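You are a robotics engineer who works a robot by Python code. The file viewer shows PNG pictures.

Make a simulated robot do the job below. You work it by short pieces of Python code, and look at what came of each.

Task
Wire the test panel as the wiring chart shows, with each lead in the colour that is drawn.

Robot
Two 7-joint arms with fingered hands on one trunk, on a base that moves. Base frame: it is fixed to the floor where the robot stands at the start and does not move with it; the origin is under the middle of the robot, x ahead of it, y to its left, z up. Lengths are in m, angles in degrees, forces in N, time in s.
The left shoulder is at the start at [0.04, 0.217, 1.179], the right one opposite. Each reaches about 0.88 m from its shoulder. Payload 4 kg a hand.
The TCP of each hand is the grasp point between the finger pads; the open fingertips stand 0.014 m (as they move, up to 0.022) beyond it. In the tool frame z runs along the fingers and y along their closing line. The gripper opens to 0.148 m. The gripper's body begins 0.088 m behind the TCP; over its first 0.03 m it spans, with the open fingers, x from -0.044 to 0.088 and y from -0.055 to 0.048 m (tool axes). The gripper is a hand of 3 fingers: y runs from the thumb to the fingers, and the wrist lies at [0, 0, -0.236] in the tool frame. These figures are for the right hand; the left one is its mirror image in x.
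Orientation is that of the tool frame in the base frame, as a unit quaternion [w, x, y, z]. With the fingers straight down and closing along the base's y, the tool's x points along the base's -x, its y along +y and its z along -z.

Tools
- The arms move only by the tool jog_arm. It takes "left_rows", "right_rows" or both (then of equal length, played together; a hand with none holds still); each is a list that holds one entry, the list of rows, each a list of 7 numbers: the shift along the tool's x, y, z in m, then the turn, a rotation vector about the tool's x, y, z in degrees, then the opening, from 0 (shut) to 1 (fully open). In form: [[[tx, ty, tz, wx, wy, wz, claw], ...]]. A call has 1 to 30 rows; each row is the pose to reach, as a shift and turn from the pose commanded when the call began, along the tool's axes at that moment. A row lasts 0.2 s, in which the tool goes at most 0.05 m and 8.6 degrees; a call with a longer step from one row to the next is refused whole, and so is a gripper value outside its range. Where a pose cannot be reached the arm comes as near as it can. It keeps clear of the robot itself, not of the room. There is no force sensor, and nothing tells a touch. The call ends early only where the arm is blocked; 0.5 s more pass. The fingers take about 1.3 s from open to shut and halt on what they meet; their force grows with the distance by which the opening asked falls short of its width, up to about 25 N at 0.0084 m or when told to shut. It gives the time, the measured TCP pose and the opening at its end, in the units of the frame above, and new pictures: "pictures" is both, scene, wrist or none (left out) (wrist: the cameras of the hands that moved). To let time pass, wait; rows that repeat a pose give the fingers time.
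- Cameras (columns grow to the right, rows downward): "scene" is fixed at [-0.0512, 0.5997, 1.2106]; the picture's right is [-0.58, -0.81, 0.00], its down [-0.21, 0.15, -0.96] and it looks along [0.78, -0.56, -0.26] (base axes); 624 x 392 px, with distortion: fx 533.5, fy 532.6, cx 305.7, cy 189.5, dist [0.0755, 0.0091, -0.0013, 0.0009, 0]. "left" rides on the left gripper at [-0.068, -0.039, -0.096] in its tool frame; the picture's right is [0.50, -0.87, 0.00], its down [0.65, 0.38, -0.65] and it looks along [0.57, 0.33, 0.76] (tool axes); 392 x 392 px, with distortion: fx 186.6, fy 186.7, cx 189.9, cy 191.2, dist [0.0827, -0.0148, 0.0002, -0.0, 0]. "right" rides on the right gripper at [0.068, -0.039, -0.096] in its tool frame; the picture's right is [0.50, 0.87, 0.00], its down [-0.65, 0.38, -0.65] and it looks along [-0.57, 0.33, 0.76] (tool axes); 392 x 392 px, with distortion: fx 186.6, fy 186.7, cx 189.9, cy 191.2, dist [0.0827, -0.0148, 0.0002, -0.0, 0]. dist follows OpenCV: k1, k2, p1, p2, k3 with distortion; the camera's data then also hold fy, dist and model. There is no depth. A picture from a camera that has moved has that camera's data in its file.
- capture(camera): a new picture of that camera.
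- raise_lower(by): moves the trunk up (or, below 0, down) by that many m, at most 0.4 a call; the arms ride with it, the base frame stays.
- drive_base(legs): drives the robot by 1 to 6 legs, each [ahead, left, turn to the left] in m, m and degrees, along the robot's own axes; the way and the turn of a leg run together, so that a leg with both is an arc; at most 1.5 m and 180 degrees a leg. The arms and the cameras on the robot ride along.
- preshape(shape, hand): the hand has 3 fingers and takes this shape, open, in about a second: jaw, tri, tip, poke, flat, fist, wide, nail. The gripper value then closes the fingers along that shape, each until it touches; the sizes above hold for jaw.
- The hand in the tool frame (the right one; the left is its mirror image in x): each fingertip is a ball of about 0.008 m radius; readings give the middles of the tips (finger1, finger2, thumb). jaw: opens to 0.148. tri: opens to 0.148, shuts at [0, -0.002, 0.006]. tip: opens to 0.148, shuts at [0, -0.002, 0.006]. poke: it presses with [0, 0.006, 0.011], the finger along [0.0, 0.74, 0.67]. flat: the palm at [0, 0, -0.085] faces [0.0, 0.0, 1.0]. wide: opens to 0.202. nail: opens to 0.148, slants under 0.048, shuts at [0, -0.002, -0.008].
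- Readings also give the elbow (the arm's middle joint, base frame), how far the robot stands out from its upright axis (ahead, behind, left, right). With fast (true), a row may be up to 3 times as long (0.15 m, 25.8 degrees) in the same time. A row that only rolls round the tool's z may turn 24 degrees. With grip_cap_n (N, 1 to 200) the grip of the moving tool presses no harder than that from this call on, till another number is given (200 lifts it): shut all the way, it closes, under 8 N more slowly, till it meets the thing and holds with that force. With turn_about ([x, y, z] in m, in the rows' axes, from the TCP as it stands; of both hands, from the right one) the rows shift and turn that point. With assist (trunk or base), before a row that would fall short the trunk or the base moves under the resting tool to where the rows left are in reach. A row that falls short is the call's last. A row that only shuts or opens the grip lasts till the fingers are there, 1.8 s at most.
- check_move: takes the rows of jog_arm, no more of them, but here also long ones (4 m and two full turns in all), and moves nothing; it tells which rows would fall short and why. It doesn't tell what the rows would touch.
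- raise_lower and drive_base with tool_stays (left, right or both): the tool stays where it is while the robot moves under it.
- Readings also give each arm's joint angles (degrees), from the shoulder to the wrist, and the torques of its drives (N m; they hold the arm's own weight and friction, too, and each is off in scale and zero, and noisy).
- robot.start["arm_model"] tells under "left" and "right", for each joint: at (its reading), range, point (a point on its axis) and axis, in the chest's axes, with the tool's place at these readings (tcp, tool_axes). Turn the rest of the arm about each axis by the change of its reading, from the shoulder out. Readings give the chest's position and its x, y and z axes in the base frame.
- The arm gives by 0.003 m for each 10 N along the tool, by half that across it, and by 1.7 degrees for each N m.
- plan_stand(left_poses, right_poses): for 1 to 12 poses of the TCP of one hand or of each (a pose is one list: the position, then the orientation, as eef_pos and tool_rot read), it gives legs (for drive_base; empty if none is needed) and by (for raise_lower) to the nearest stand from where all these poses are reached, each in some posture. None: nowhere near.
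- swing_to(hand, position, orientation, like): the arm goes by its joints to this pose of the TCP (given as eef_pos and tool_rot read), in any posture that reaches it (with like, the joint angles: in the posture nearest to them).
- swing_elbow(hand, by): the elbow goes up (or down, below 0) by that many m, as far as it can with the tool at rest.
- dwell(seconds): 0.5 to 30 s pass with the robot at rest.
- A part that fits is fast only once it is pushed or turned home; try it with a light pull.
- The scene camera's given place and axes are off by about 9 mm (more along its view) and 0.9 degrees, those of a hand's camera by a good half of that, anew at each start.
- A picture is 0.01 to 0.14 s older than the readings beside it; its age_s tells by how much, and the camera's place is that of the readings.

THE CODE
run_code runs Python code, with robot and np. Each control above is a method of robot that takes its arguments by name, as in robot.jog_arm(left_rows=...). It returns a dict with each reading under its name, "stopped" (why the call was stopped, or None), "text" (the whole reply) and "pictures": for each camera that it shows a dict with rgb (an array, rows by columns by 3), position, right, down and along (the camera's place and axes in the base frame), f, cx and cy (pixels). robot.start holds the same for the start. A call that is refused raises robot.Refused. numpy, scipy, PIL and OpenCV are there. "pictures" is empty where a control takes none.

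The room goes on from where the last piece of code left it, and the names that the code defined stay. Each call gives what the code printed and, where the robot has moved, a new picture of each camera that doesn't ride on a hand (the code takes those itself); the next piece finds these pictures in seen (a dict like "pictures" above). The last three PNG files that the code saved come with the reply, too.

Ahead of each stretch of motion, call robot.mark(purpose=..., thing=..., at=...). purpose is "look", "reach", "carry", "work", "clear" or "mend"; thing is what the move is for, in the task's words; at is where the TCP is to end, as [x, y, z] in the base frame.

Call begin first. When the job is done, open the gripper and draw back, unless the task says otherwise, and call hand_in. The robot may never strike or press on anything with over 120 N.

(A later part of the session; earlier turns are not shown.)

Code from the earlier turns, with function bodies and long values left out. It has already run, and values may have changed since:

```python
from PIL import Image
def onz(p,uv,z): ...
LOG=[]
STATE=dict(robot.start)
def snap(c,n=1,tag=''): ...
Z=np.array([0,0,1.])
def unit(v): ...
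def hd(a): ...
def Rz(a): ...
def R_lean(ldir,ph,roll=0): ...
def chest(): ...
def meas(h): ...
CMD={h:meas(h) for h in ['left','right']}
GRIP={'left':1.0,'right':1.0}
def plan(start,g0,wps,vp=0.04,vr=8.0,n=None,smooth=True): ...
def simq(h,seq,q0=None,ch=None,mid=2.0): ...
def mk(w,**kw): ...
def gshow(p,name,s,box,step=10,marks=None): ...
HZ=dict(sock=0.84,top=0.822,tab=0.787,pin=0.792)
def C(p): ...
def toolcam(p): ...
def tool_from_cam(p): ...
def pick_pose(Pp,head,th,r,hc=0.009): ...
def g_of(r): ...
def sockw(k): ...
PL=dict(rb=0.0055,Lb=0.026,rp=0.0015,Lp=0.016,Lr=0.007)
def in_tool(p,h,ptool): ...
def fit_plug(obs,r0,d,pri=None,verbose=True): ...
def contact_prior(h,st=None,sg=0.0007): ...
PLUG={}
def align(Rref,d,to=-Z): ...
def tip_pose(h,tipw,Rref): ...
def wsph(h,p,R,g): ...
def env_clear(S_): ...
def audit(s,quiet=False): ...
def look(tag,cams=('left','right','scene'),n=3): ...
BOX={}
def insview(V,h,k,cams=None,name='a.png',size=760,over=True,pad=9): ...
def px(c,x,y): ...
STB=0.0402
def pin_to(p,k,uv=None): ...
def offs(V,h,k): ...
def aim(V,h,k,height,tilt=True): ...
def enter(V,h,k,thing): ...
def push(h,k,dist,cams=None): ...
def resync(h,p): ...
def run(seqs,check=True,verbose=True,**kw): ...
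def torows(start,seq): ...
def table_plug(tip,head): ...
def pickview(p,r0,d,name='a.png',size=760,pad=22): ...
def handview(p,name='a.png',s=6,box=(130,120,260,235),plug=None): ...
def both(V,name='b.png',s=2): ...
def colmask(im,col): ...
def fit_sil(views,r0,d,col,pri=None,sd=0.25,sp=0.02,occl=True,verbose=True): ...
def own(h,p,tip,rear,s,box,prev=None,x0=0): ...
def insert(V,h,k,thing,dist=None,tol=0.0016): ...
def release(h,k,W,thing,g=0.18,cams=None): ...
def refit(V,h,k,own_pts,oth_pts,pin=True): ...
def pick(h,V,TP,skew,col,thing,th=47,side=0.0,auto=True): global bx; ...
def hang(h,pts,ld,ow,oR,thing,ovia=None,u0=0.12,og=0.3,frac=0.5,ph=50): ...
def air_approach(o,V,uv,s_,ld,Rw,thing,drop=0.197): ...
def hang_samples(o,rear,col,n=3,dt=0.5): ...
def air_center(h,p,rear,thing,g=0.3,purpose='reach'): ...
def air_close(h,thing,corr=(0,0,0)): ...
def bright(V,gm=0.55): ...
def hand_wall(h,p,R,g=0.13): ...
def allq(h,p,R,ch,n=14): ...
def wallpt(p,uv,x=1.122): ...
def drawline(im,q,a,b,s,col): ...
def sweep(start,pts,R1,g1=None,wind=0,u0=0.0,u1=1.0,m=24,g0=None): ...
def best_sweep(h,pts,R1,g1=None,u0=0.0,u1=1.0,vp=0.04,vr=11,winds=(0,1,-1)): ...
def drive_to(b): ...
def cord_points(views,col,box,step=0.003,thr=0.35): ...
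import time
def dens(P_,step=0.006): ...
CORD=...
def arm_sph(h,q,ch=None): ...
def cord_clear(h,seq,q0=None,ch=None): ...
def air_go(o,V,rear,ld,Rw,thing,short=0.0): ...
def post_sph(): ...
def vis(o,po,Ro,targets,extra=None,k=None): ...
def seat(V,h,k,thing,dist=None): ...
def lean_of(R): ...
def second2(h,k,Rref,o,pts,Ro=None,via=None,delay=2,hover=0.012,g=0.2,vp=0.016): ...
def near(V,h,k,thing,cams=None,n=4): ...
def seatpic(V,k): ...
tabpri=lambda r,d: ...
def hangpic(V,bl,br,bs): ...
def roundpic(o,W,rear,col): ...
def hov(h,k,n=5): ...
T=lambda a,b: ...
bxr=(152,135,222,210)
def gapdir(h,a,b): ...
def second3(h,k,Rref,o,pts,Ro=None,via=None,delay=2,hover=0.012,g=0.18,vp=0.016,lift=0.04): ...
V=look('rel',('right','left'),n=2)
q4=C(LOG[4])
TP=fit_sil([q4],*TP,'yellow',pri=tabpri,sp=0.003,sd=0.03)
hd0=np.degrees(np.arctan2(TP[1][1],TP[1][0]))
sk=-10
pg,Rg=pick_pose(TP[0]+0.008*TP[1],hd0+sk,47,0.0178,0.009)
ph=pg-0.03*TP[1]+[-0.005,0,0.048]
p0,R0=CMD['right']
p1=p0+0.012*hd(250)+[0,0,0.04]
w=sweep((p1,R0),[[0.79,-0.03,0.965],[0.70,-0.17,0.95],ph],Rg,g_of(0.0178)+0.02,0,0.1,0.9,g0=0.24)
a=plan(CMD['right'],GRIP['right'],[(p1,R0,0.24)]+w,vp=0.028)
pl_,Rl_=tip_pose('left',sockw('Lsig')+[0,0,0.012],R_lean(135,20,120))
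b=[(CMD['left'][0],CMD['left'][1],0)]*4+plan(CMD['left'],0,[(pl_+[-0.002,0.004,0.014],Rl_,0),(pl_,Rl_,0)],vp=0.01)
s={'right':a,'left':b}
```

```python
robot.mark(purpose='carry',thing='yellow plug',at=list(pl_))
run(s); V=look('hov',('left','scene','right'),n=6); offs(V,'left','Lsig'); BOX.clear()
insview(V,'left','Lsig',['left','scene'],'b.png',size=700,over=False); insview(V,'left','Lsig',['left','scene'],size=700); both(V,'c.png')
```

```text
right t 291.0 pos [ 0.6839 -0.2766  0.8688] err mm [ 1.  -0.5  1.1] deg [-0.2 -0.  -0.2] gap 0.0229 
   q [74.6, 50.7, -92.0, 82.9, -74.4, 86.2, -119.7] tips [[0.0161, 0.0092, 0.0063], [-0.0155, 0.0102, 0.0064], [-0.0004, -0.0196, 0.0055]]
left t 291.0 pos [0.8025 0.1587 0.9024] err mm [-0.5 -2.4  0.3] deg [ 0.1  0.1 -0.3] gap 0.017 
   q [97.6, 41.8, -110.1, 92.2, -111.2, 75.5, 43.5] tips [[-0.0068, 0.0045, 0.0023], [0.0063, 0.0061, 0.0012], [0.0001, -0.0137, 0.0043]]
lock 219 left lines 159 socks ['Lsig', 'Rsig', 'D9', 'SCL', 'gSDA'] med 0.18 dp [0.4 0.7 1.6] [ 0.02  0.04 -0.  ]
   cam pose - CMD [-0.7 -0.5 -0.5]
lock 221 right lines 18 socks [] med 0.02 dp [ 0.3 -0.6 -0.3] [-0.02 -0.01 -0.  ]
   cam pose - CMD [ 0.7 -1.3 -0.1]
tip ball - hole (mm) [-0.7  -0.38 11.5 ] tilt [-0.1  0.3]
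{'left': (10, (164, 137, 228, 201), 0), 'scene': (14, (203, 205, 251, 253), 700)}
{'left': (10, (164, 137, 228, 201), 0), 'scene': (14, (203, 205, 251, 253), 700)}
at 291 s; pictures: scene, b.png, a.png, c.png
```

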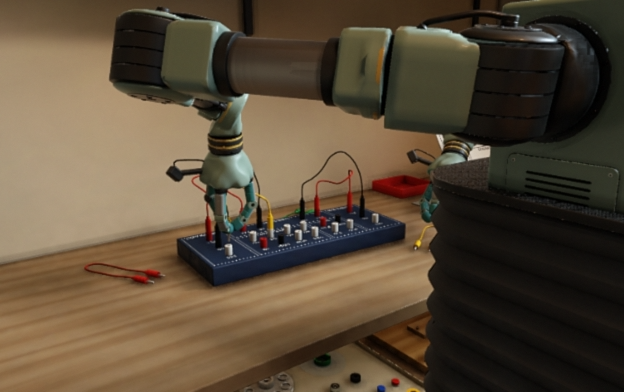

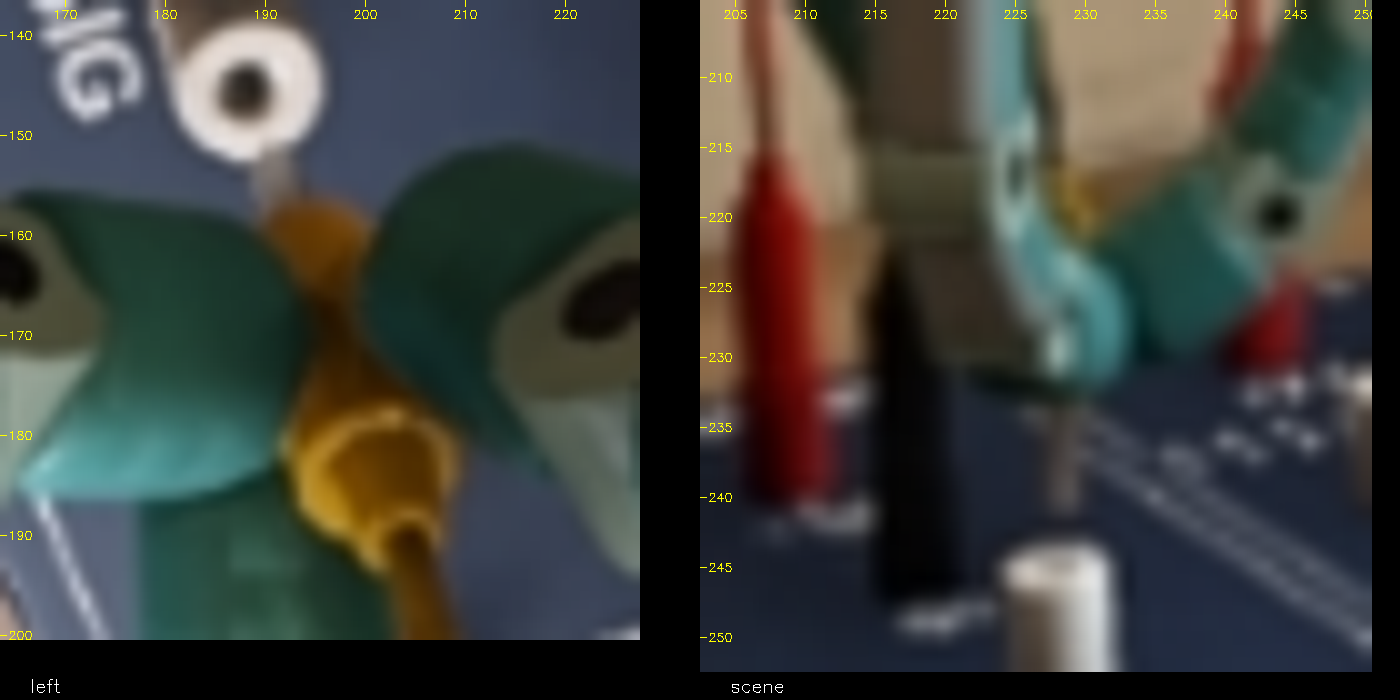

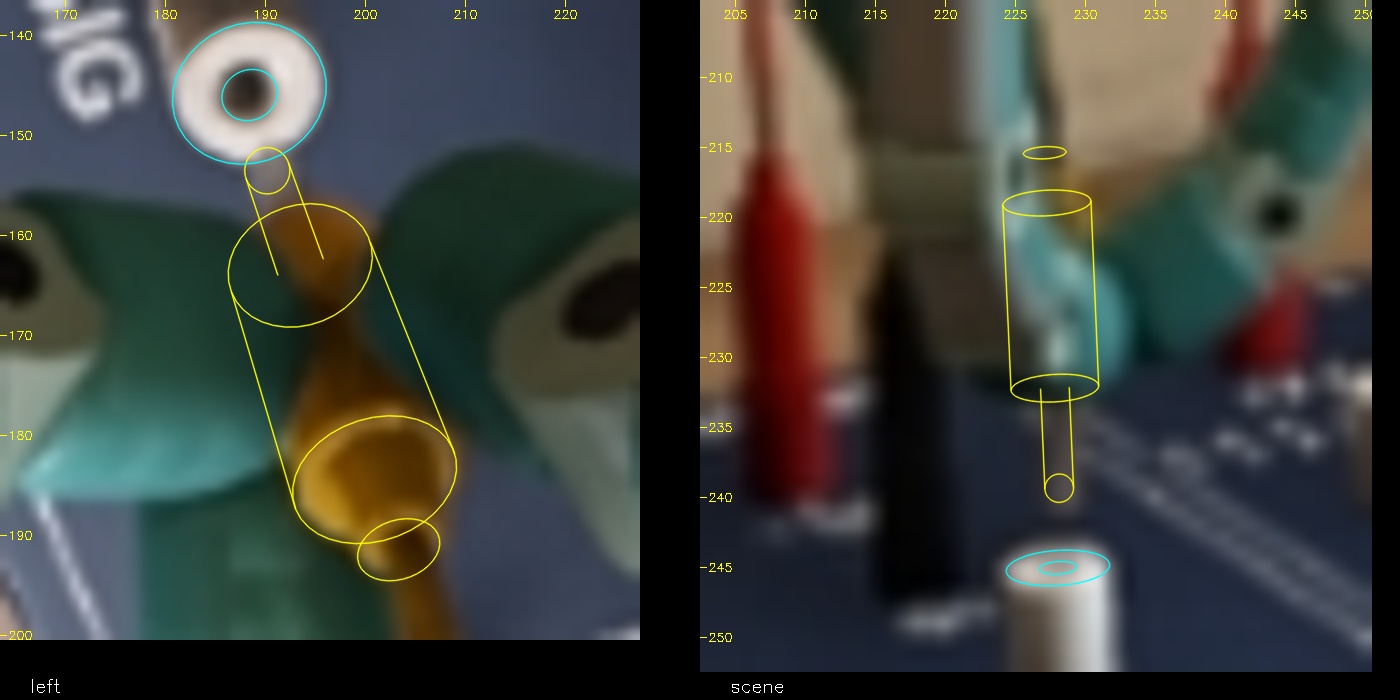

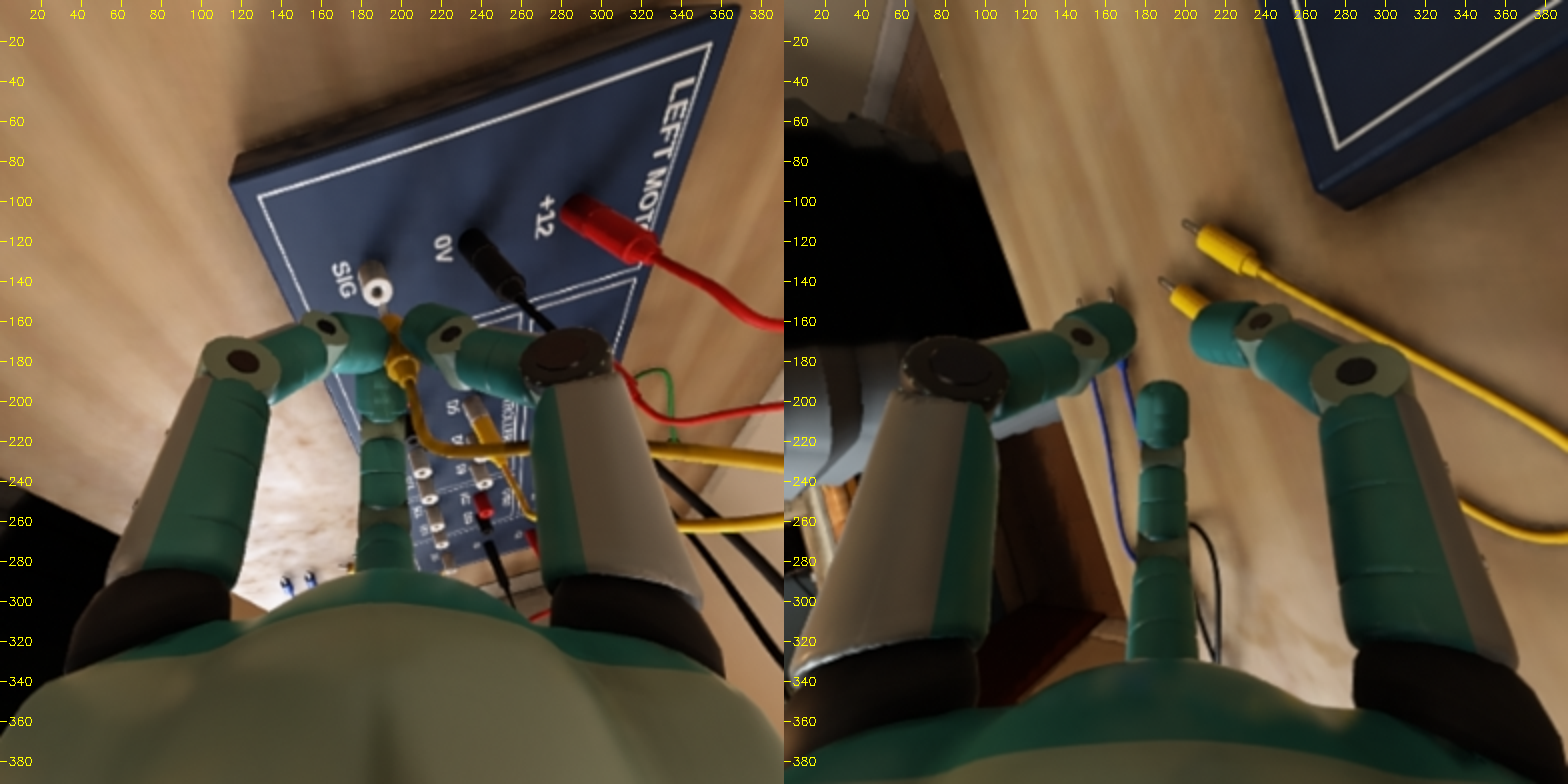

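```python
def refit2(V,h,k,pts):
    sv={'tip':(STB,0.3),'front':(PL['Lb'],0.5),'rear':(0,0.6),'relief':(-0.007,0.6),'axis':('axis',0.4),'axis2':('axis',0.4)}
    obs=[]
    for c,dd in pts.items():
        cam=toolcam(V[h]) if c==h else in_tool(V[c],h,V[h]); obs+=[(cam,sv[n][0],px(c,*xy),sv[n][1]*(1 if c==h else 1.2)) for n,xy in dd.items()]
    r_,d_=PLUG[h]; cp=contact_prior(h,V[h]['state'],0.0012)
    PLUG[h]=fit_plug(obs,r_,d_,lambda r,d:np.r_[cp(r,d),(d-d_)/0.06,(r-r_)/0.002]); offs(V,h,k)
pin_to(V['left'],'Lsig',np.array(px('left',247,92)))
refit2(V,'left','Lsig',{'left':{'tip':(270,168),'rear':(370,478),'relief':(402,550)},'scene':{'tip':(1063,497),'axis':(1064,440)}})
def near(V,h,k,thing,cams=None,n=4):
    o='right' if h=='left' else 'left'; pa,Ra=aim(V,h,k,0.0035); robot.mark(purpose='carry',thing=thing,at=list(pa))
    run({h:plan(CMD[h],0,[(pa+[0,0,0.003],Ra,None),(pa,None,None)],vp=0.004,vr=4)},verbose=False)
    W=look('near',cams or (h,o),n=n); offs(W,h,k); print('   tq',STATE[h+'_joint torques']); insview(bright(W,0.75),h,k,list(W),'b.png',size=700,over=False); insview(bright(W,0.75),h,k,list(W),size=700); return W
V=near(V,'left','Lsig','yellow plug',('left','scene'))
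```

```text
left socket residual [0. 0.]
rear [ 2.8 -3.7 -5.5] d [-0.137  0.149  0.979] phi 11.7 tipball [-2.7  2.2 33.8] sd 0.61 res [-0.2 -0.   0.8  0.1 -0.7 -0.5  0.  -0.9 -0.4  0.9  0.5 -0.1 -0.1  0.   0.4  0.2  0.6]
tip ball - hole (mm) [-0.31 -1.26 10.48] tilt [0.2 0.6]
lock 222 left lines 152 socks ['D9', 'SCL', 'gSDA'] med 0.16 dp [-0.6  0.5  0.8] [-0.09  0.04 -0.03]
   cam pose - CMD [-1.2 -0.4 -0.5]
tip ball - hole (mm) [-0.67  0.39  3.31] tilt [-0.1  0.2]
   tq [18.28, -1.55, 5.54, -1.13, -0.01, -0.13, -0.13]
{'left': (12, (168, 142, 226, 200), 0), 'scene': (16, (206, 211, 248, 253), 700)}
{'left': (12, (168, 142, 226, 200), 0), 'scene': (16, (206, 211, 248, 253), 700)}
at 292 s; pictures: scene, b.png, a.png
```

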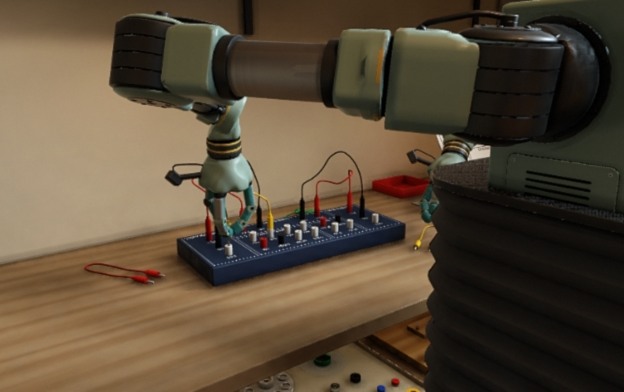

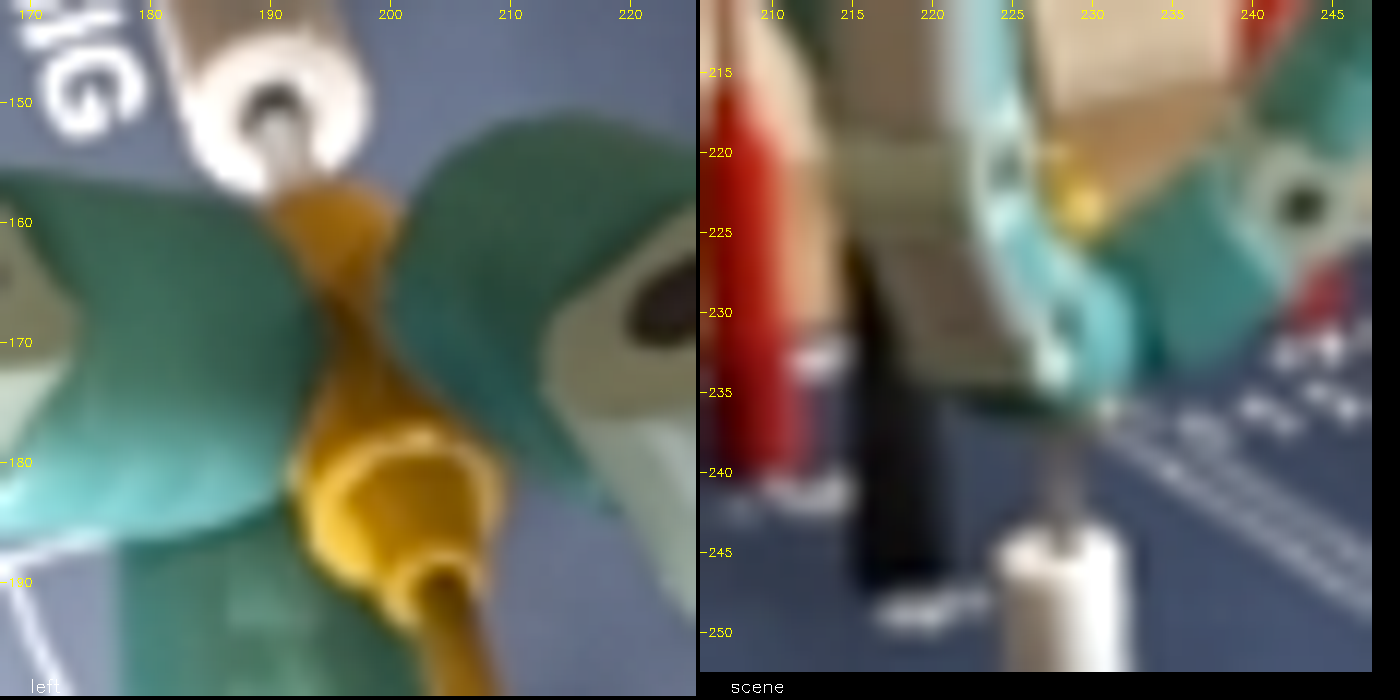

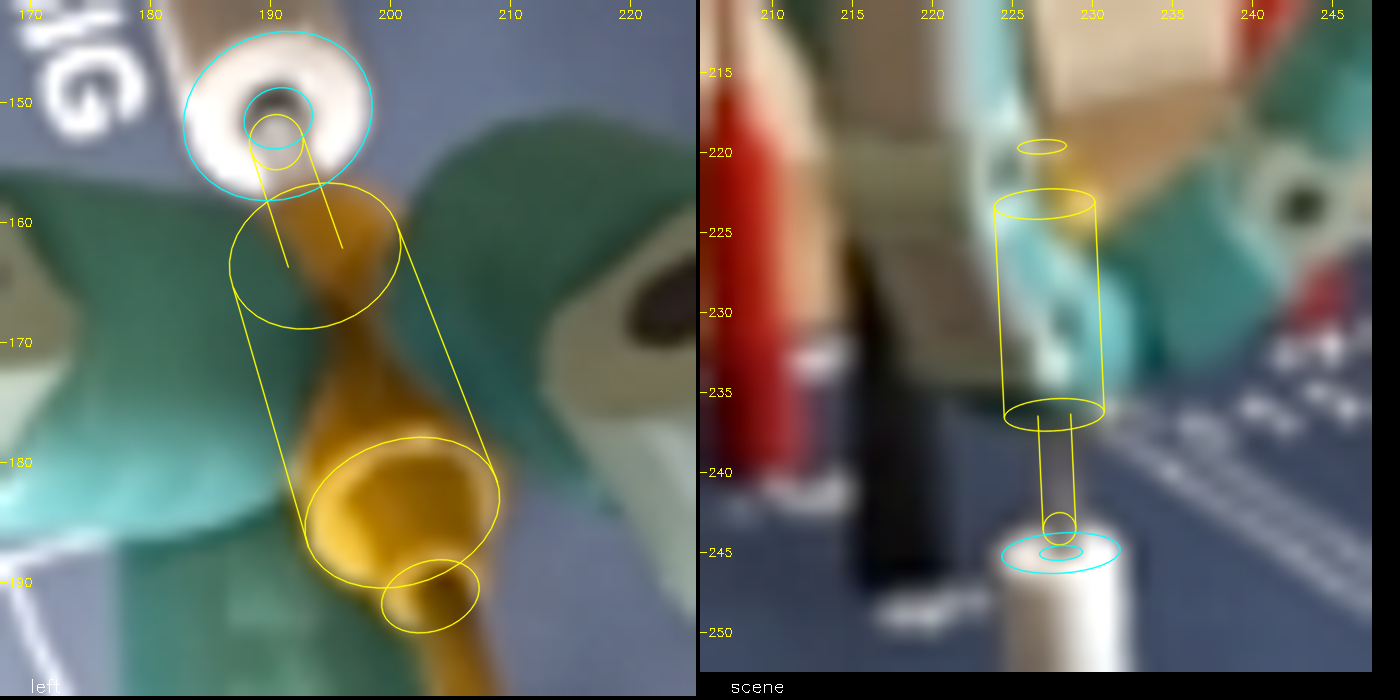

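```python
def seat(V,h,k,thing,dist=None,cams=None):
    o='right' if h=='left' else 'left'; tilted=PLUG[h][1][2]<0.85; cams=cams or (h,o)
    W,e=enter(V,h,k,thing)
    if e[2]>-0.0015 or np.hypot(*e[:2])>0.0015: print('entry doubtful'); W=look('in',cams); insview(W,h,k,list(cams),size=700); return W,False
    W,e=push(h,k,dist or (0.0245 if tilted else 0.0215),cams); insview(bright(W,0.75),h,k,list(cams),size=600); print('give',((tool_from_cam(W[h])[0]-CMD[h][0])*1000).round(1)); return W,True
pin_to(V['left'],'Lsig',np.array(px('left',276,116)))
W,ok=seat(V,'left','Lsig','yellow plug',cams=('left','scene'))
```

```text
left socket residual [0. 0.]
lock 224 left lines 150 socks ['D9', 'gSDA'] med 0.18 dp [0.3 0.8 0.8] [-0.03 -0.01 -0.01]
   cam pose - CMD [-0.8 -0.6  0.7]
tip ball - hole (mm) [ 0.4  -0.04 -2.87] tilt [-0.   0.1]
   tips [[-0.0068, 0.0045, 0.0023], [0.0063, 0.0061, 0.0012], [-0.0003, -0.0145, 0.0053]] tq [17.87, -0.34, 5.09, -0.83, -0.18, -0.23, 0.01]
lock 225 left lines 116 socks ['D3', 'D9', 'gSCL', 'gSDA'] med 0.17 dp [0.2 1.1 0.4] [-0.04  0.12  0.12]
   cam pose - CMD [-1.2 -0.2 10.4]
tip ball - hole (mm) [  0.12   0.2  -14.56] tilt [ 0.1 -0.2]
   tips [[-0.0068, 0.0045, 0.0023], [0.0063, 0.0061, 0.0012], [0.0006, -0.0144, 0.0041]] tq [8.99, -1.76, 1.92, -1.74, -0.35, -0.55, 0.01]
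{'left': (10, (169, 144, 225, 200), 0), 'scene': (14, (206, 219, 248, 261), 600)}
give [-1.2 -0.2 10.4]
at 295 s; pictures: scene, a.png
```

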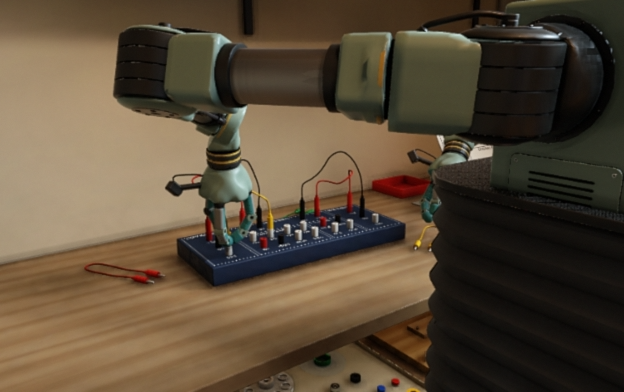

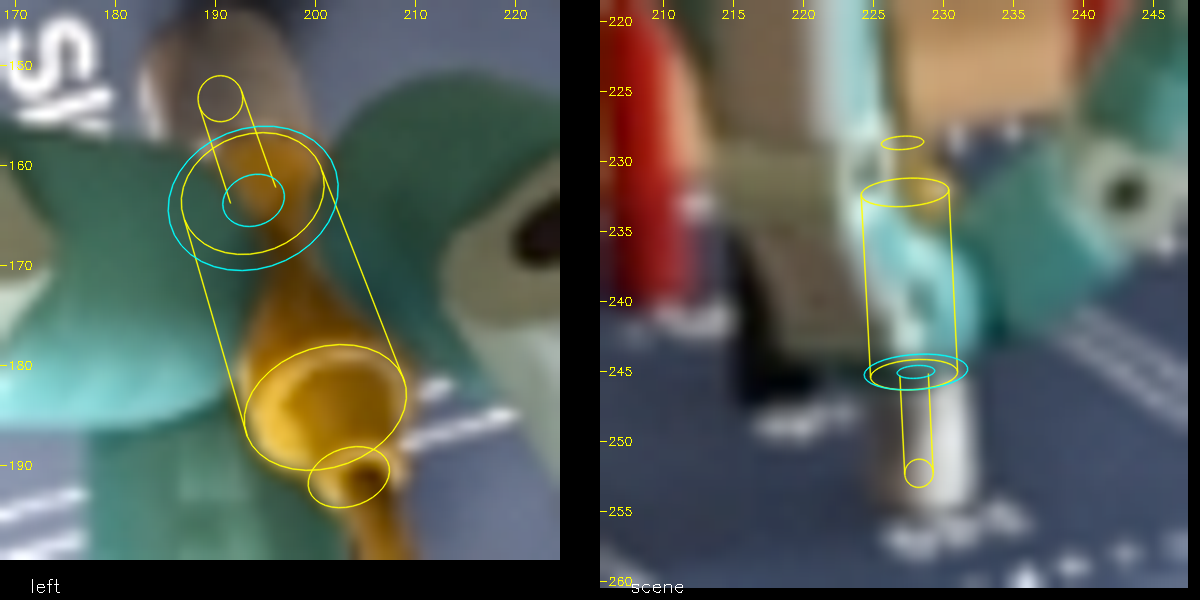

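```python
print(env_clear(wsph('left',CMD['left'][0]+[0,0,0.01],CMD['left'][1],0.22)))
V=release('left','Lsig',W,'yellow plug',0.22,('left','scene')); seatpic(V,'Lsig'); print(STATE['left_fingertips'])
Vr=look('prepick',('right',),n=3); pickview(Vr['right'],*TP)
```

```text
{'tab': 0.0583, 'wall': 0.257, 'L0': 0.005}
lock 227 left lines 143 socks ['D3', 'D9', 'gSDA'] med 0.16 dp [-0.2  0.3 -0.1] [ 0.06  0.07 -0.04]
   cam pose - CMD [-0.6 -0.6 -0.7]
[[-0.021, 0.0128, 0.0068], [0.0217, 0.0128, 0.0063], [0.0008, -0.025, 0.0064]]
lock 229 right lines 18 socks [] med 0.03 dp [ 0.5 -0.6 -0.3] [-0.02 -0.01 -0.01]
   cam pose - CMD [ 0.7 -1.5 -0.2]
9 (167, 112, 247, 192)
at 297 s; pictures: scene, seat.png, a.png
```

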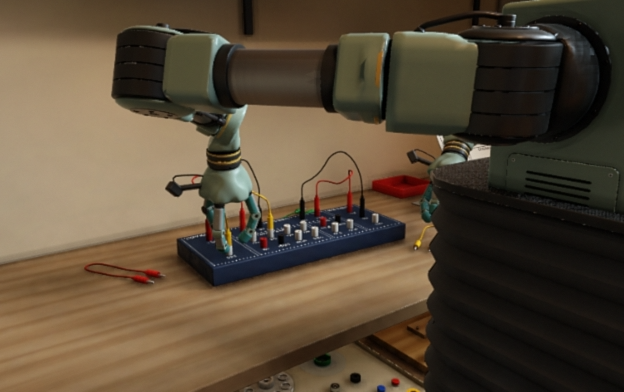

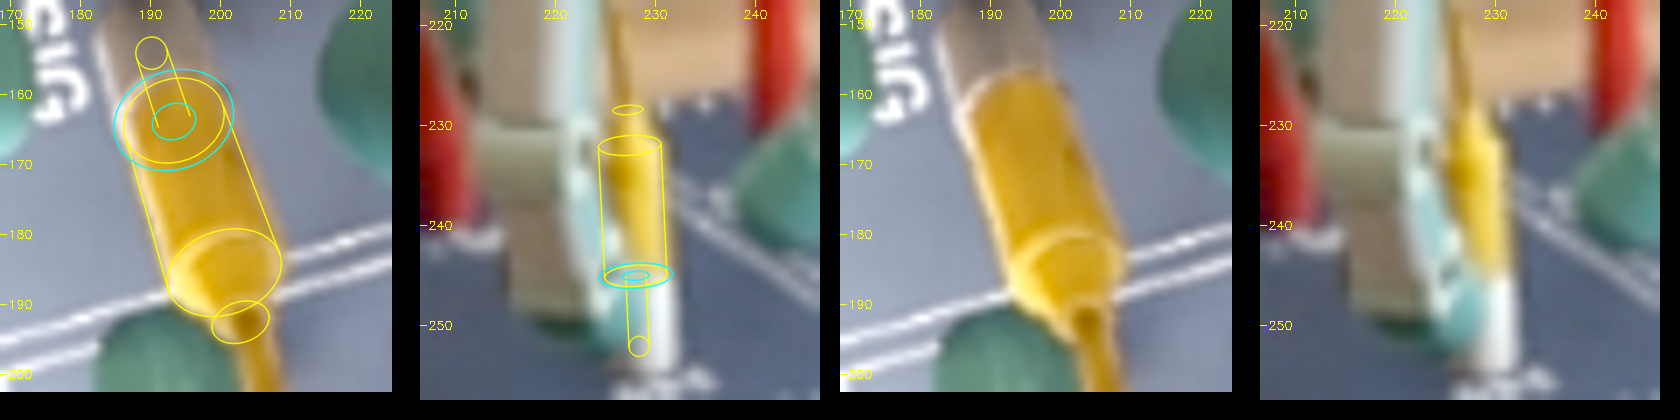

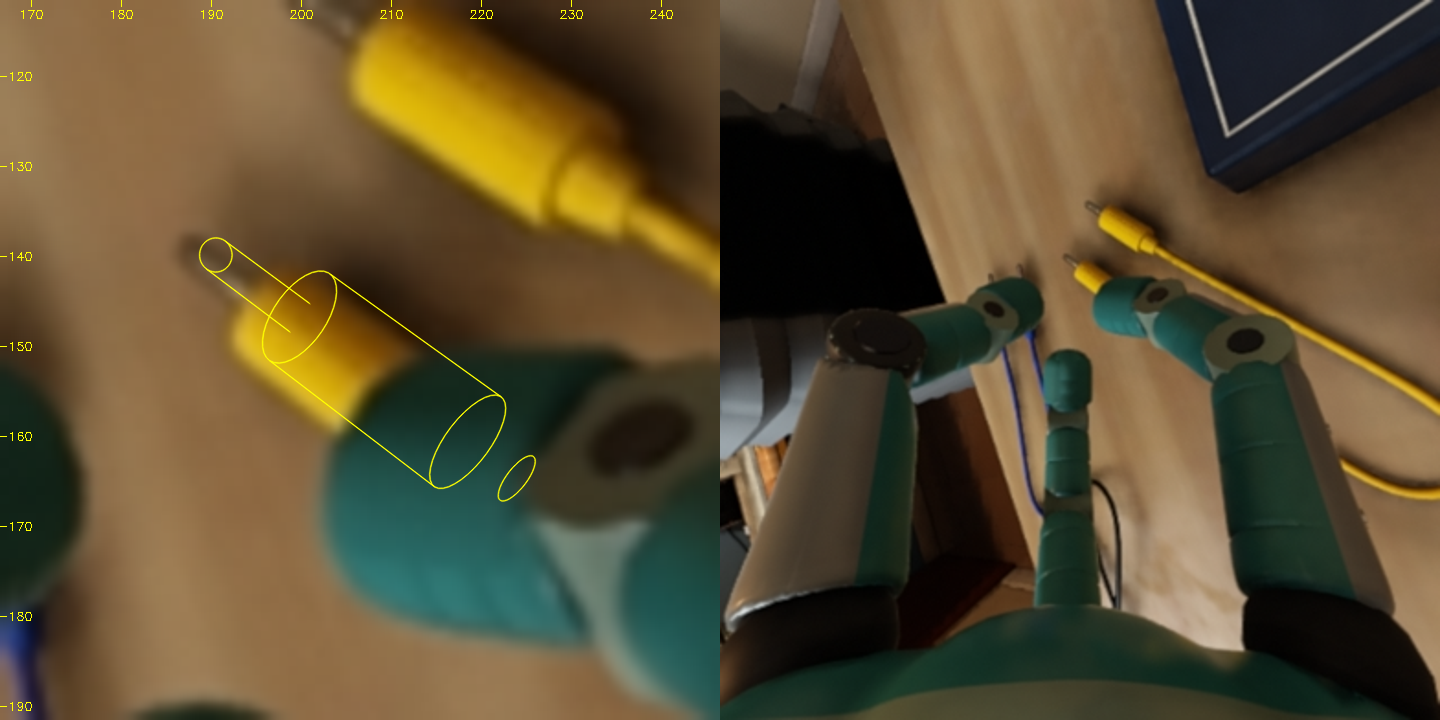

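```python
q=C(Vr['right']); TP=fit_sil([q],*TP,'yellow',pri=tabpri,sp=0.003,sd=0.02); hd0=np.degrees(np.arctan2(TP[1][1],TP[1][0])); print(TP[0]+0.042*TP[1],hd0,onz(q,np.array([186.6,138.3]),HZ['pin']))
def descend2(h,p,r0,d,skew,th=47,thing='lead',s_pin=0.008,side=0.0,oth=None):
    resync(h,p); head=np.degrees(np.arctan2(d[1],d[0]))
    pg,Rg=pick_pose(r0+s_pin*d+side*hd(head+90),head+skew,th,0.0178,0.009)
    robot.mark(purpose='reach',thing=thing,at=list(pg))
    a=plan(CMD[h],GRIP[h],[(pg-0.007*d+[0,0,0.014],Rg,g_of(0.0178))],vp=0.016)
    b=plan(a[-1][:2],a[-1][2],[(pg,Rg,None)],n=3); s={h:a+b,**(oth or {})}
    run(s,verbose=False)
    W=look('down',(h,),n=2); p=W[h]; t,R=tool_from_cam(p); print('plug rear in tool (by pose)',(R.T@(r0-t)*1000).round(1),STATE[h+'_fingertips']); return W
def downcheck(h,W,TP,col):
    p=W[h]; r0,d=fit_sil([C(p)],TP[0],TP[1],col,pri=tabpri,sp=0.003,sd=0.08,verbose=False)
    t,R=tool_from_cam(p); M=t+R@np.array([0,0.0089,0.0058]); n=np.cross(Z,d); s_=(M-r0)@d; lat=(M-r0)@n; print('pinch along %.1f lateral %.1f height %.1f mm'%(s_*1000,lat*1000,(M[2]-HZ['tab'])*1000))
    handview(p,'a.png',6,plug=(R.T@(r0-t),R.T@d)); return -0.7*(s_-0.008)*d-0.5*lat*n-[0,0,(M[2]-HZ['tab'])-0.009]
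p0,R0=CMD['left']
bl=plan(CMD['left'],GRIP['left'],[(p0+0.01*hd(135)+[0,0,0.04],R0,0.22),(p0+[-0.055,0.02,0.075],R0,0.24)],vp=0.016)
W=descend2('right',Vr['right'],TP[0],TP[1],sk,thing='yellow lead',oth={'left':bl}); sh=downcheck('right',W,TP,'yellow'); print(sh)
```

```text
sil fit rear [ 0.672  -0.258   0.8054] d [-0.522  0.853 -0.001]
[ 0.6501 -0.2222  0.8054] 121.4824466870973 [[ 0.6502 -0.2222  0.8054]]
lock 230 right lines 4 socks [] med 0.1 dp [-0.6  0.   0. ] [0.   0.01 0.  ]
   cam pose - CMD [-0.9  1.4  0.2]
plug rear in tool (by pose) [ 1.6 18.3  1.5] [[0.0145, 0.0092, 0.0056], [-0.0151, 0.0094, 0.0053], [-0.0003, -0.0179, 0.0066]]
pinch along 9.1 lateral 0.1 height 9.2 mm
[ 0.0005 -0.0006 -0.0002]
at 300 s; pictures: scene, a.png
```

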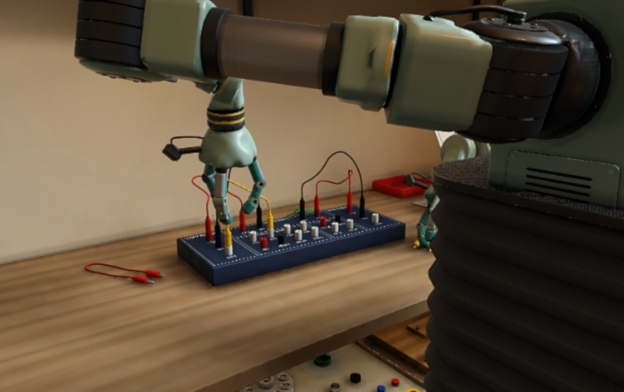

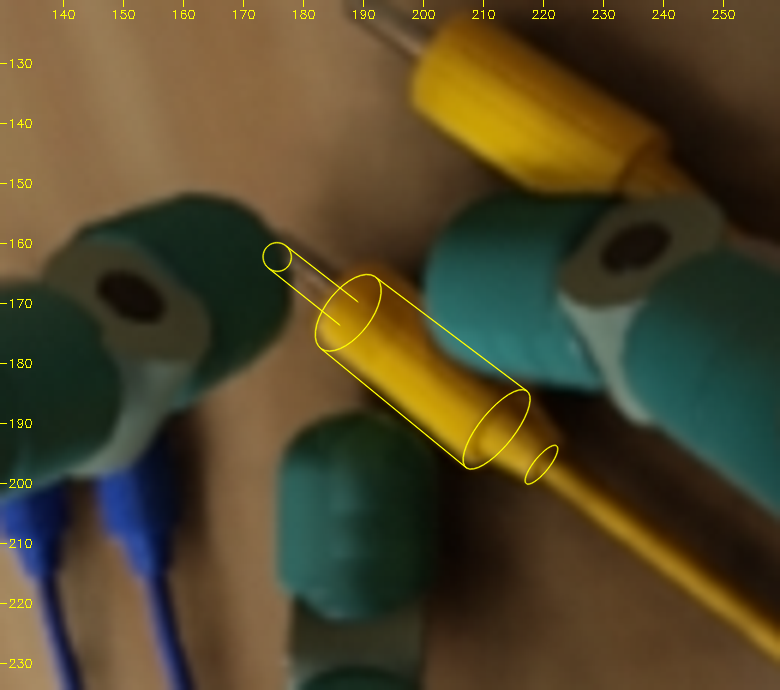

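```python
def pinch2(h,shift,deep=0.0043,lift=0.02):
    p0,R0=CMD[h]; p1=p0+np.array(shift)
    run({h:[(p1-[0,0,0.001],R0,GRIP[h]),(p1-[0,0,0.002],R0,0.085),(p1-[0,0,0.0032],R0,0.045),(p1-[0,0,deep],R0,0.02),(p1-[0,0,deep],R0,0.0)]},verbose=False)
    pa=snap(h,2,'shut'); print(STATE[h+'_fingertips'],STATE[h+'_finger_gap'],STATE[h+'_joint torques']); return pa
pa=pinch2('right',sh)
ref=(np.array([-0.0008,0.0141,0.0007]),unit([0.034,-0.73,0.682]))
f=fit_sil([toolcam(pa)],*ref,'yellow',pri=contact_prior('right'),sp=0.003,sd=0.08)
Image.fromarray(np.hstack([handview(pa,None,8,bxr,f),handview(pa,None,8,bxr,ref)])).save('a.png')
```

```text
[[0.01, 0.0022, 0.003], [-0.0102, 0.0028, 0.0024], [0.0004, -0.0052, 0.0]] 0.0147 [19.82, 2.1, 6.42, 1.66, 0.7, 0.17, 0.17]
sil fit rear [-0.0044  0.0193  0.0034] d [ 0.215 -0.874  0.436]
at 301 s; pictures: scene, a.png
```

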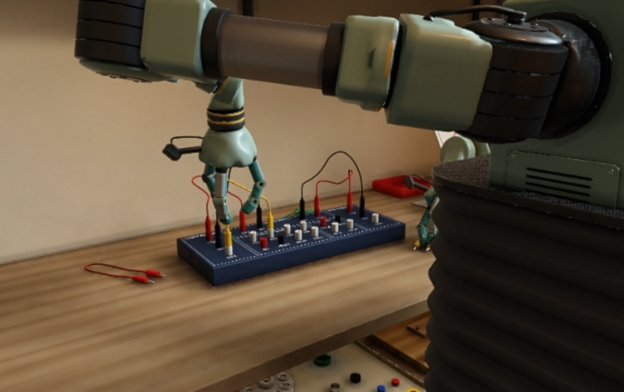

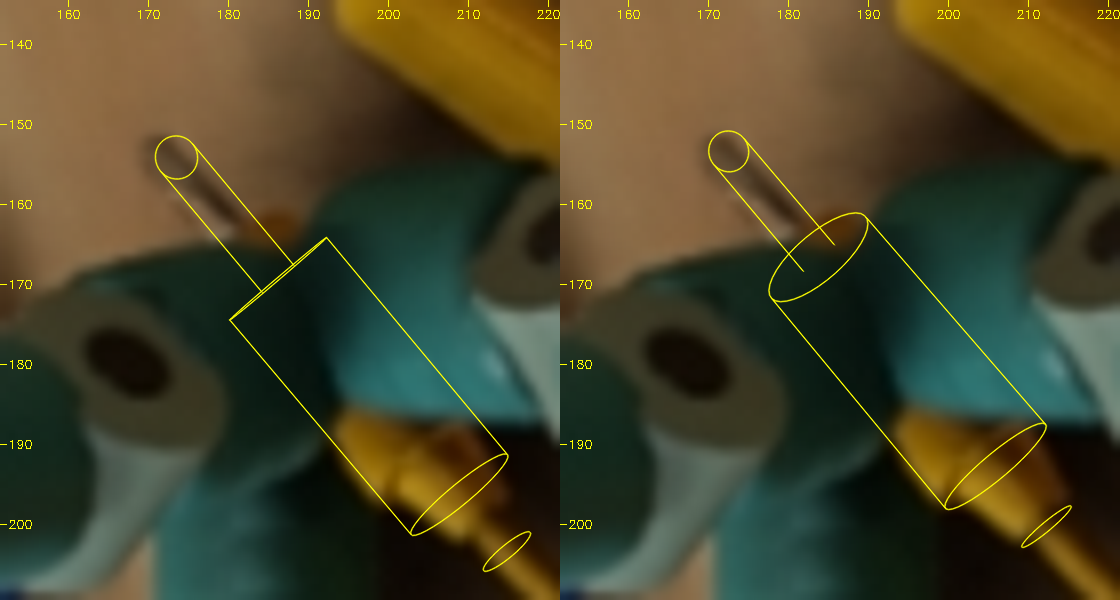

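```python
PLUG['right']=ref; own('right',pa,(166,158),(418,462),8,bxr,prev=ref)
CORD['yelL']=dens([(0.806,0.161,0.89),(0.808,0.163,0.93),(0.845,0.15,0.96),(0.85,0.1,0.955),(0.845,0.05,0.93),(0.842,0.045,0.89)])
p0=CMD['right'][0]; pH=np.array([0.705,-0.18,1.13]); Rwl=R_lean(118,38,120)
s=hang('right',[p0+[0,0,0.05],[0.675,-0.25,1.04],pH],262,[0.655,-0.015,0.965],Rwl,'yellow lead',ovia=[[0.69,0.10,0.975]],u0=0.1)
for h in s: cord_clear(h,s[h]); print(len(s[h]),simq(h,s[h])[0][::4].round(0))
print(robot.check_move(**{h+'_rows':[torows(CMD[h],s[h][:28])] for h in s})['text'][:400] if len(s['left'])==len(s['right']) else (len(s['left']),len(s['right'])))
```

```text
rear [-0.5 12.5 -0.2] d [-0.007 -0.682  0.731] phi 43.0 tipball [ -0.8 -14.9  29.2] sd 1.0 res [-0.3 -0.4  0.9  0.3  0.8  0.7 -0.8  1.   1.   0.2 -0.8 -0.5]
right roll 200 ik 0.0
left roll 14 ik 0.0
rows 24 hand-hand 0.179 at 23 tcp sep max 0.457
  right env (0.0113, 'tab', 0) ik 0.0 [ 93.  52. -75. 108. -80.  71. 132.]
  left env (0.0604, 'Lsig', 0) ik 0.0 [  79.   47.  -83.  132. -132.   70.   67.]
right cords {'redL': (0.359, 0, 31), 'blkL': (0.319, 22, 9), 'redR': (0.11, 1, 31), 'blkR': (0.091, 0, 31), 'yelL': (0.311, 0, 31)}
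23 [[  67.   49.  -90.   85.  -75.   78. -115.]
 [  71.   54.  -84.   94.  -78.   79.  -73.]
 [  75.   58.  -80.  101.  -78.   79.  -26.]
 [  79.   60.  -76.  105.  -77.   79.   19.]
 [  84.   58.  -74.  107.  -78.   77.   67.]
 [  90.   54.  -74.  108.  -80.   73.  116.]]
left cords {'redL': (0.122, 0, 21), 'blkL': (0.08, 13, 21), 'redR': (0.17, 23, 18), 'blkR': (0.206, 23, 21), 'yelL': (0.039, 0, 18)}
24 [[ 102.   50. -107.  104. -113.   83.   44.]
 [  98.   51. -102.  104. -116.   86.   43.]
 [  97.   51. -100.  104. -118.   88.   42.]
 [  96.   51.  -99.  104. -118.   89.   42.]
 [  94.   54.  -93.  115. -117.   84.   48.]
 [  86.   51.  -86.  128. -123.   74.   60.]]
(24, 23)
at 301 s; pictures: none, as the robot has not moved
```

```python
run(s); time.sleep(3.3)
V=look('hang8',('left','right','scene'),n=1); both(V); handview(V['right'],'a.png',8,bxr,PLUG['right']);
```

```text
right t 307.5 pos [ 0.7041 -0.1802  1.1305] err mm [-0.9 -0.2  0.5] deg [ 0.4 -0.3  0.4] gap 0.0148 
   q [112.8, 53.3, -102.1, 109.0, -61.7, 56.4, 126.1] tips [[0.01, 0.0022, 0.003], [-0.0102, 0.0028, 0.0024], [-0.0003, -0.0039, 0.0004]]
left t 307.5 pos [ 0.6557 -0.0165  0.9642] err mm [ 0.7 -1.5 -0.8] deg [-0.2 -0.1  0.1] gap 0.0408 
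   q [91.8, 46.9, -98.7, 133.3, -129.6, 58.2, 77.1] tips [[-0.0245, 0.0154, 0.0072], [0.0257, 0.0151, 0.006], [0.0, -0.0298, 0.0061]]
lock 232 left lines 128 socks ['Rsig', 'gSCL', 'gSDA'] med 0.17 dp [ 0.7  1.1 -0.3] [0.   0.02 0.11]
   cam pose - CMD [-0.1 -0.4 -0.9]
lock 233 right lines 256 socks ['D3', 'D6', 'D9', 'SDA', 'SCL', 'gG', 'gSCL', 'gSDA'] med 0.27 dp [-0.9 -1.5  1.4] [-0.01  0.04 -0.01]
   cam pose - CMD [-1.7 -0.5  0.8]
at 309 s; pictures: scene, b.png, a.png
```

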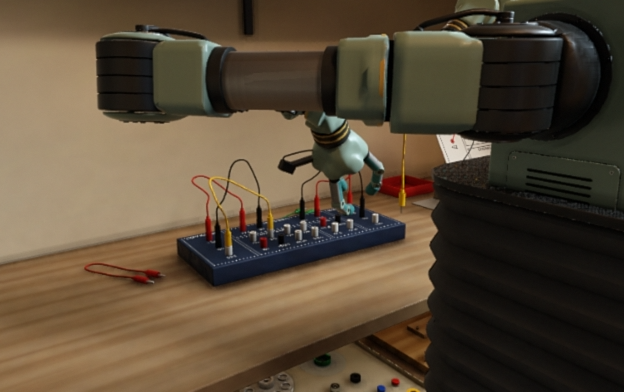

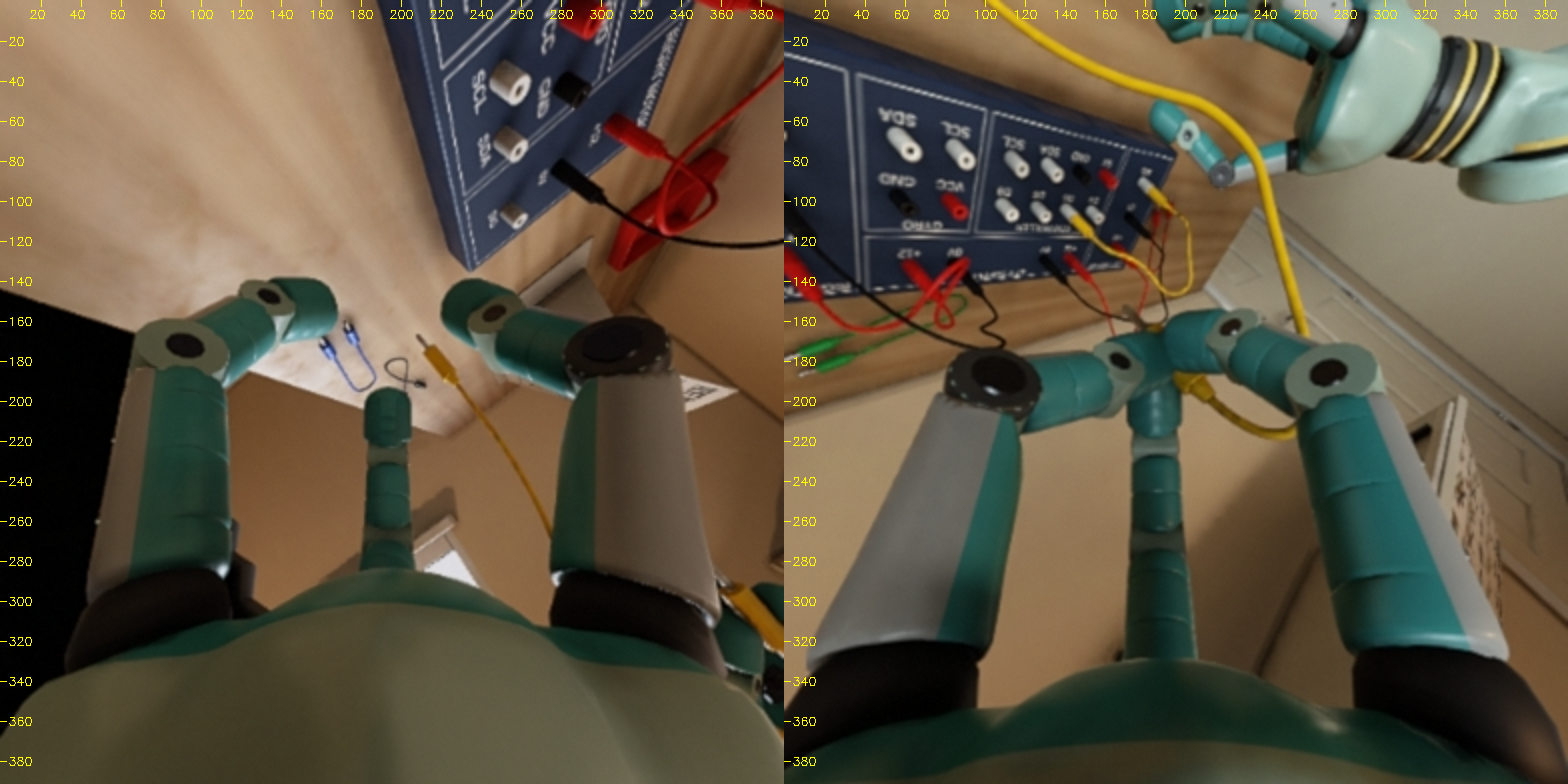

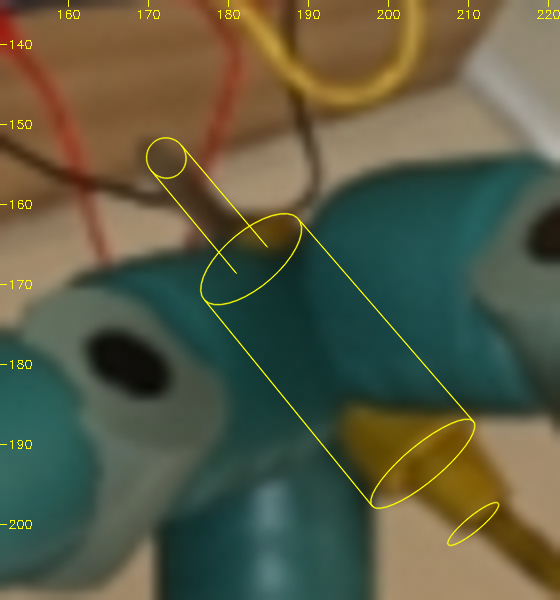

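```python
own('right',V['right'],(163,160),(425,457),8,bxr)
V=look('hang8',('left','right','scene'),n=2)
Image.fromarray(np.hstack([gshow(V['left'],None,12,(195,155,245,205)),gshow(V['scene'],None,12,(378,172,428,222))])).save('a.png')
```

```text
rear [ 0.1 12.4 -0.1] d [-0.033 -0.681  0.731] phi 43.0 tipball [ -1.2 -15.   29.3] sd 0.99 res [-0.  -0.1  0.   0.2  0.1  0.1 -0.5  0.  -0.   0.3 -0.   0.1]
lock 235 left lines 127 socks ['Rsig', 'gSCL', 'gSDA'] med 0.17 dp [ 0.7  1.1 -0.3] [0.   0.02 0.11]
   cam pose - CMD [-0.1 -0.4 -0.9]
lock 236 right lines 257 socks ['D3', 'D6', 'D9', 'SDA', 'SCL', 'gG', 'gSCL', 'gSDA'] med 0.28 dp [-0.9 -1.5  1.4] [-0.01  0.04 -0.01]
   cam pose - CMD [-1.7 -0.5  0.8]
at 309 s; pictures: a.png
```

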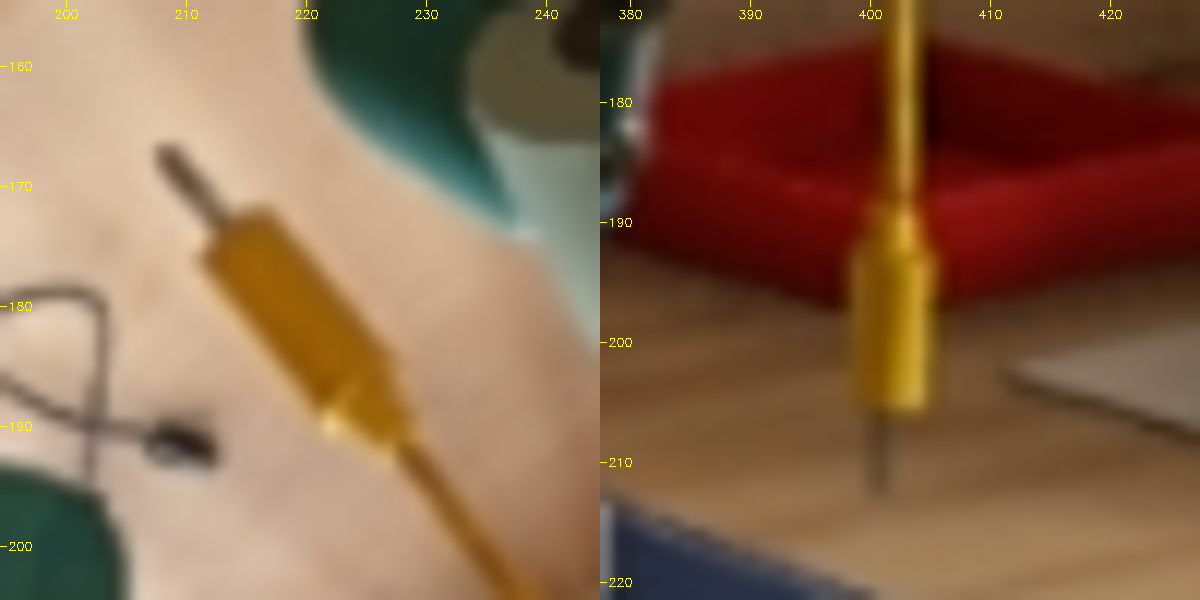

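```python
def hangfit(V,pts,r0):
    sv={'tip':STB,'front':PL['Lb'],'rear':0,'relief':-0.007}
    obs=[(C(V[c]),sv[n],np.array(xy,float),0.5) for c,dd in pts.items() for n,xy in dd.items()]
    return fit_plug(obs,np.array(r0,float),-Z)
def air_go2(o,V,r0,d,ld,thing,purpose='reach',phi=36):
    sg=1 if o=='right' else -1; resync(o,V[o]); R_=R_lean(ld,phi,-120*sg); R_=align(R_,R_.T@(-Z),unit(0.3*(-Z)+0.7*d))
    pgr=r0+0.009*d-R_@[0,0,0.0035]; robot.mark(purpose=purpose,thing=thing,at=list(pgr)); print('d in tool',(R_.T@d).round(2))
    s=mk({o:[(pgr+0.055*hd(ld)+[0,0,0.010],R_,0.3),(pgr,R_,0.29)]},vp=0.018); audit(s); run(s,verbose=False); time.sleep(3.3)
    W=look('round',(o,),n=1); t,R=tool_from_cam(W[o]); pr=(R.T@(r0-t),R.T@d); print(pr)
    im=handview(W[o],None,6,plug=pr); Image.fromarray(np.hstack([im,np.array(Image.fromarray(W[o]['rgb']).resize((690,690),Image.BICUBIC))])).save('a.png'); return W,pr
r0,d=hangfit(V,{'left':{'tip':(208.8,167.8),'front':(214.3,174.3),'rear':(224.5,187.3)},'scene':{'tip':(400.7,211.5),'front':(401.3,205.3),'rear':(401.9,192.8)}},[0.69,-0.14,0.93]); print(r0-meas('right')[0])
W,pr=air_go2('left',V,r0,d,118,'free yellow plug')
```

```text
rear [ 663.9 -151.5  939.4] d [ 0.013 -0.013 -1.   ] phi 179.0 tipball [ 664.4 -152.   899.2] sd 1.15 res [ 0.2 -0.6 -0.2  0.   0.1  0.5  0.6  0.9 -0.1 -0.3 -0.4 -0.5]
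[-0.0402  0.0287 -0.1911]
d in tool [-0.51  0.29  0.81]
rows 10 hand-hand 0.094 at 9 tcp sep max 0.236
  left env (0.103, 'panel', 9) ik 0.0 [  80.   23.  -90.  121. -144.   74.   81.]
lock 238 left lines 53 socks ['Rsig'] med 0.16 dp [-0.3 -0.7  0.3] [0.   0.05 0.01]
   cam pose - CMD [-0.2 -0.6 -0.1]
(array([ 0.0041, -0.0029, -0.0041]), array([-0.5051,  0.2905,  0.8127]))
at 312 s; pictures: scene, a.png
```

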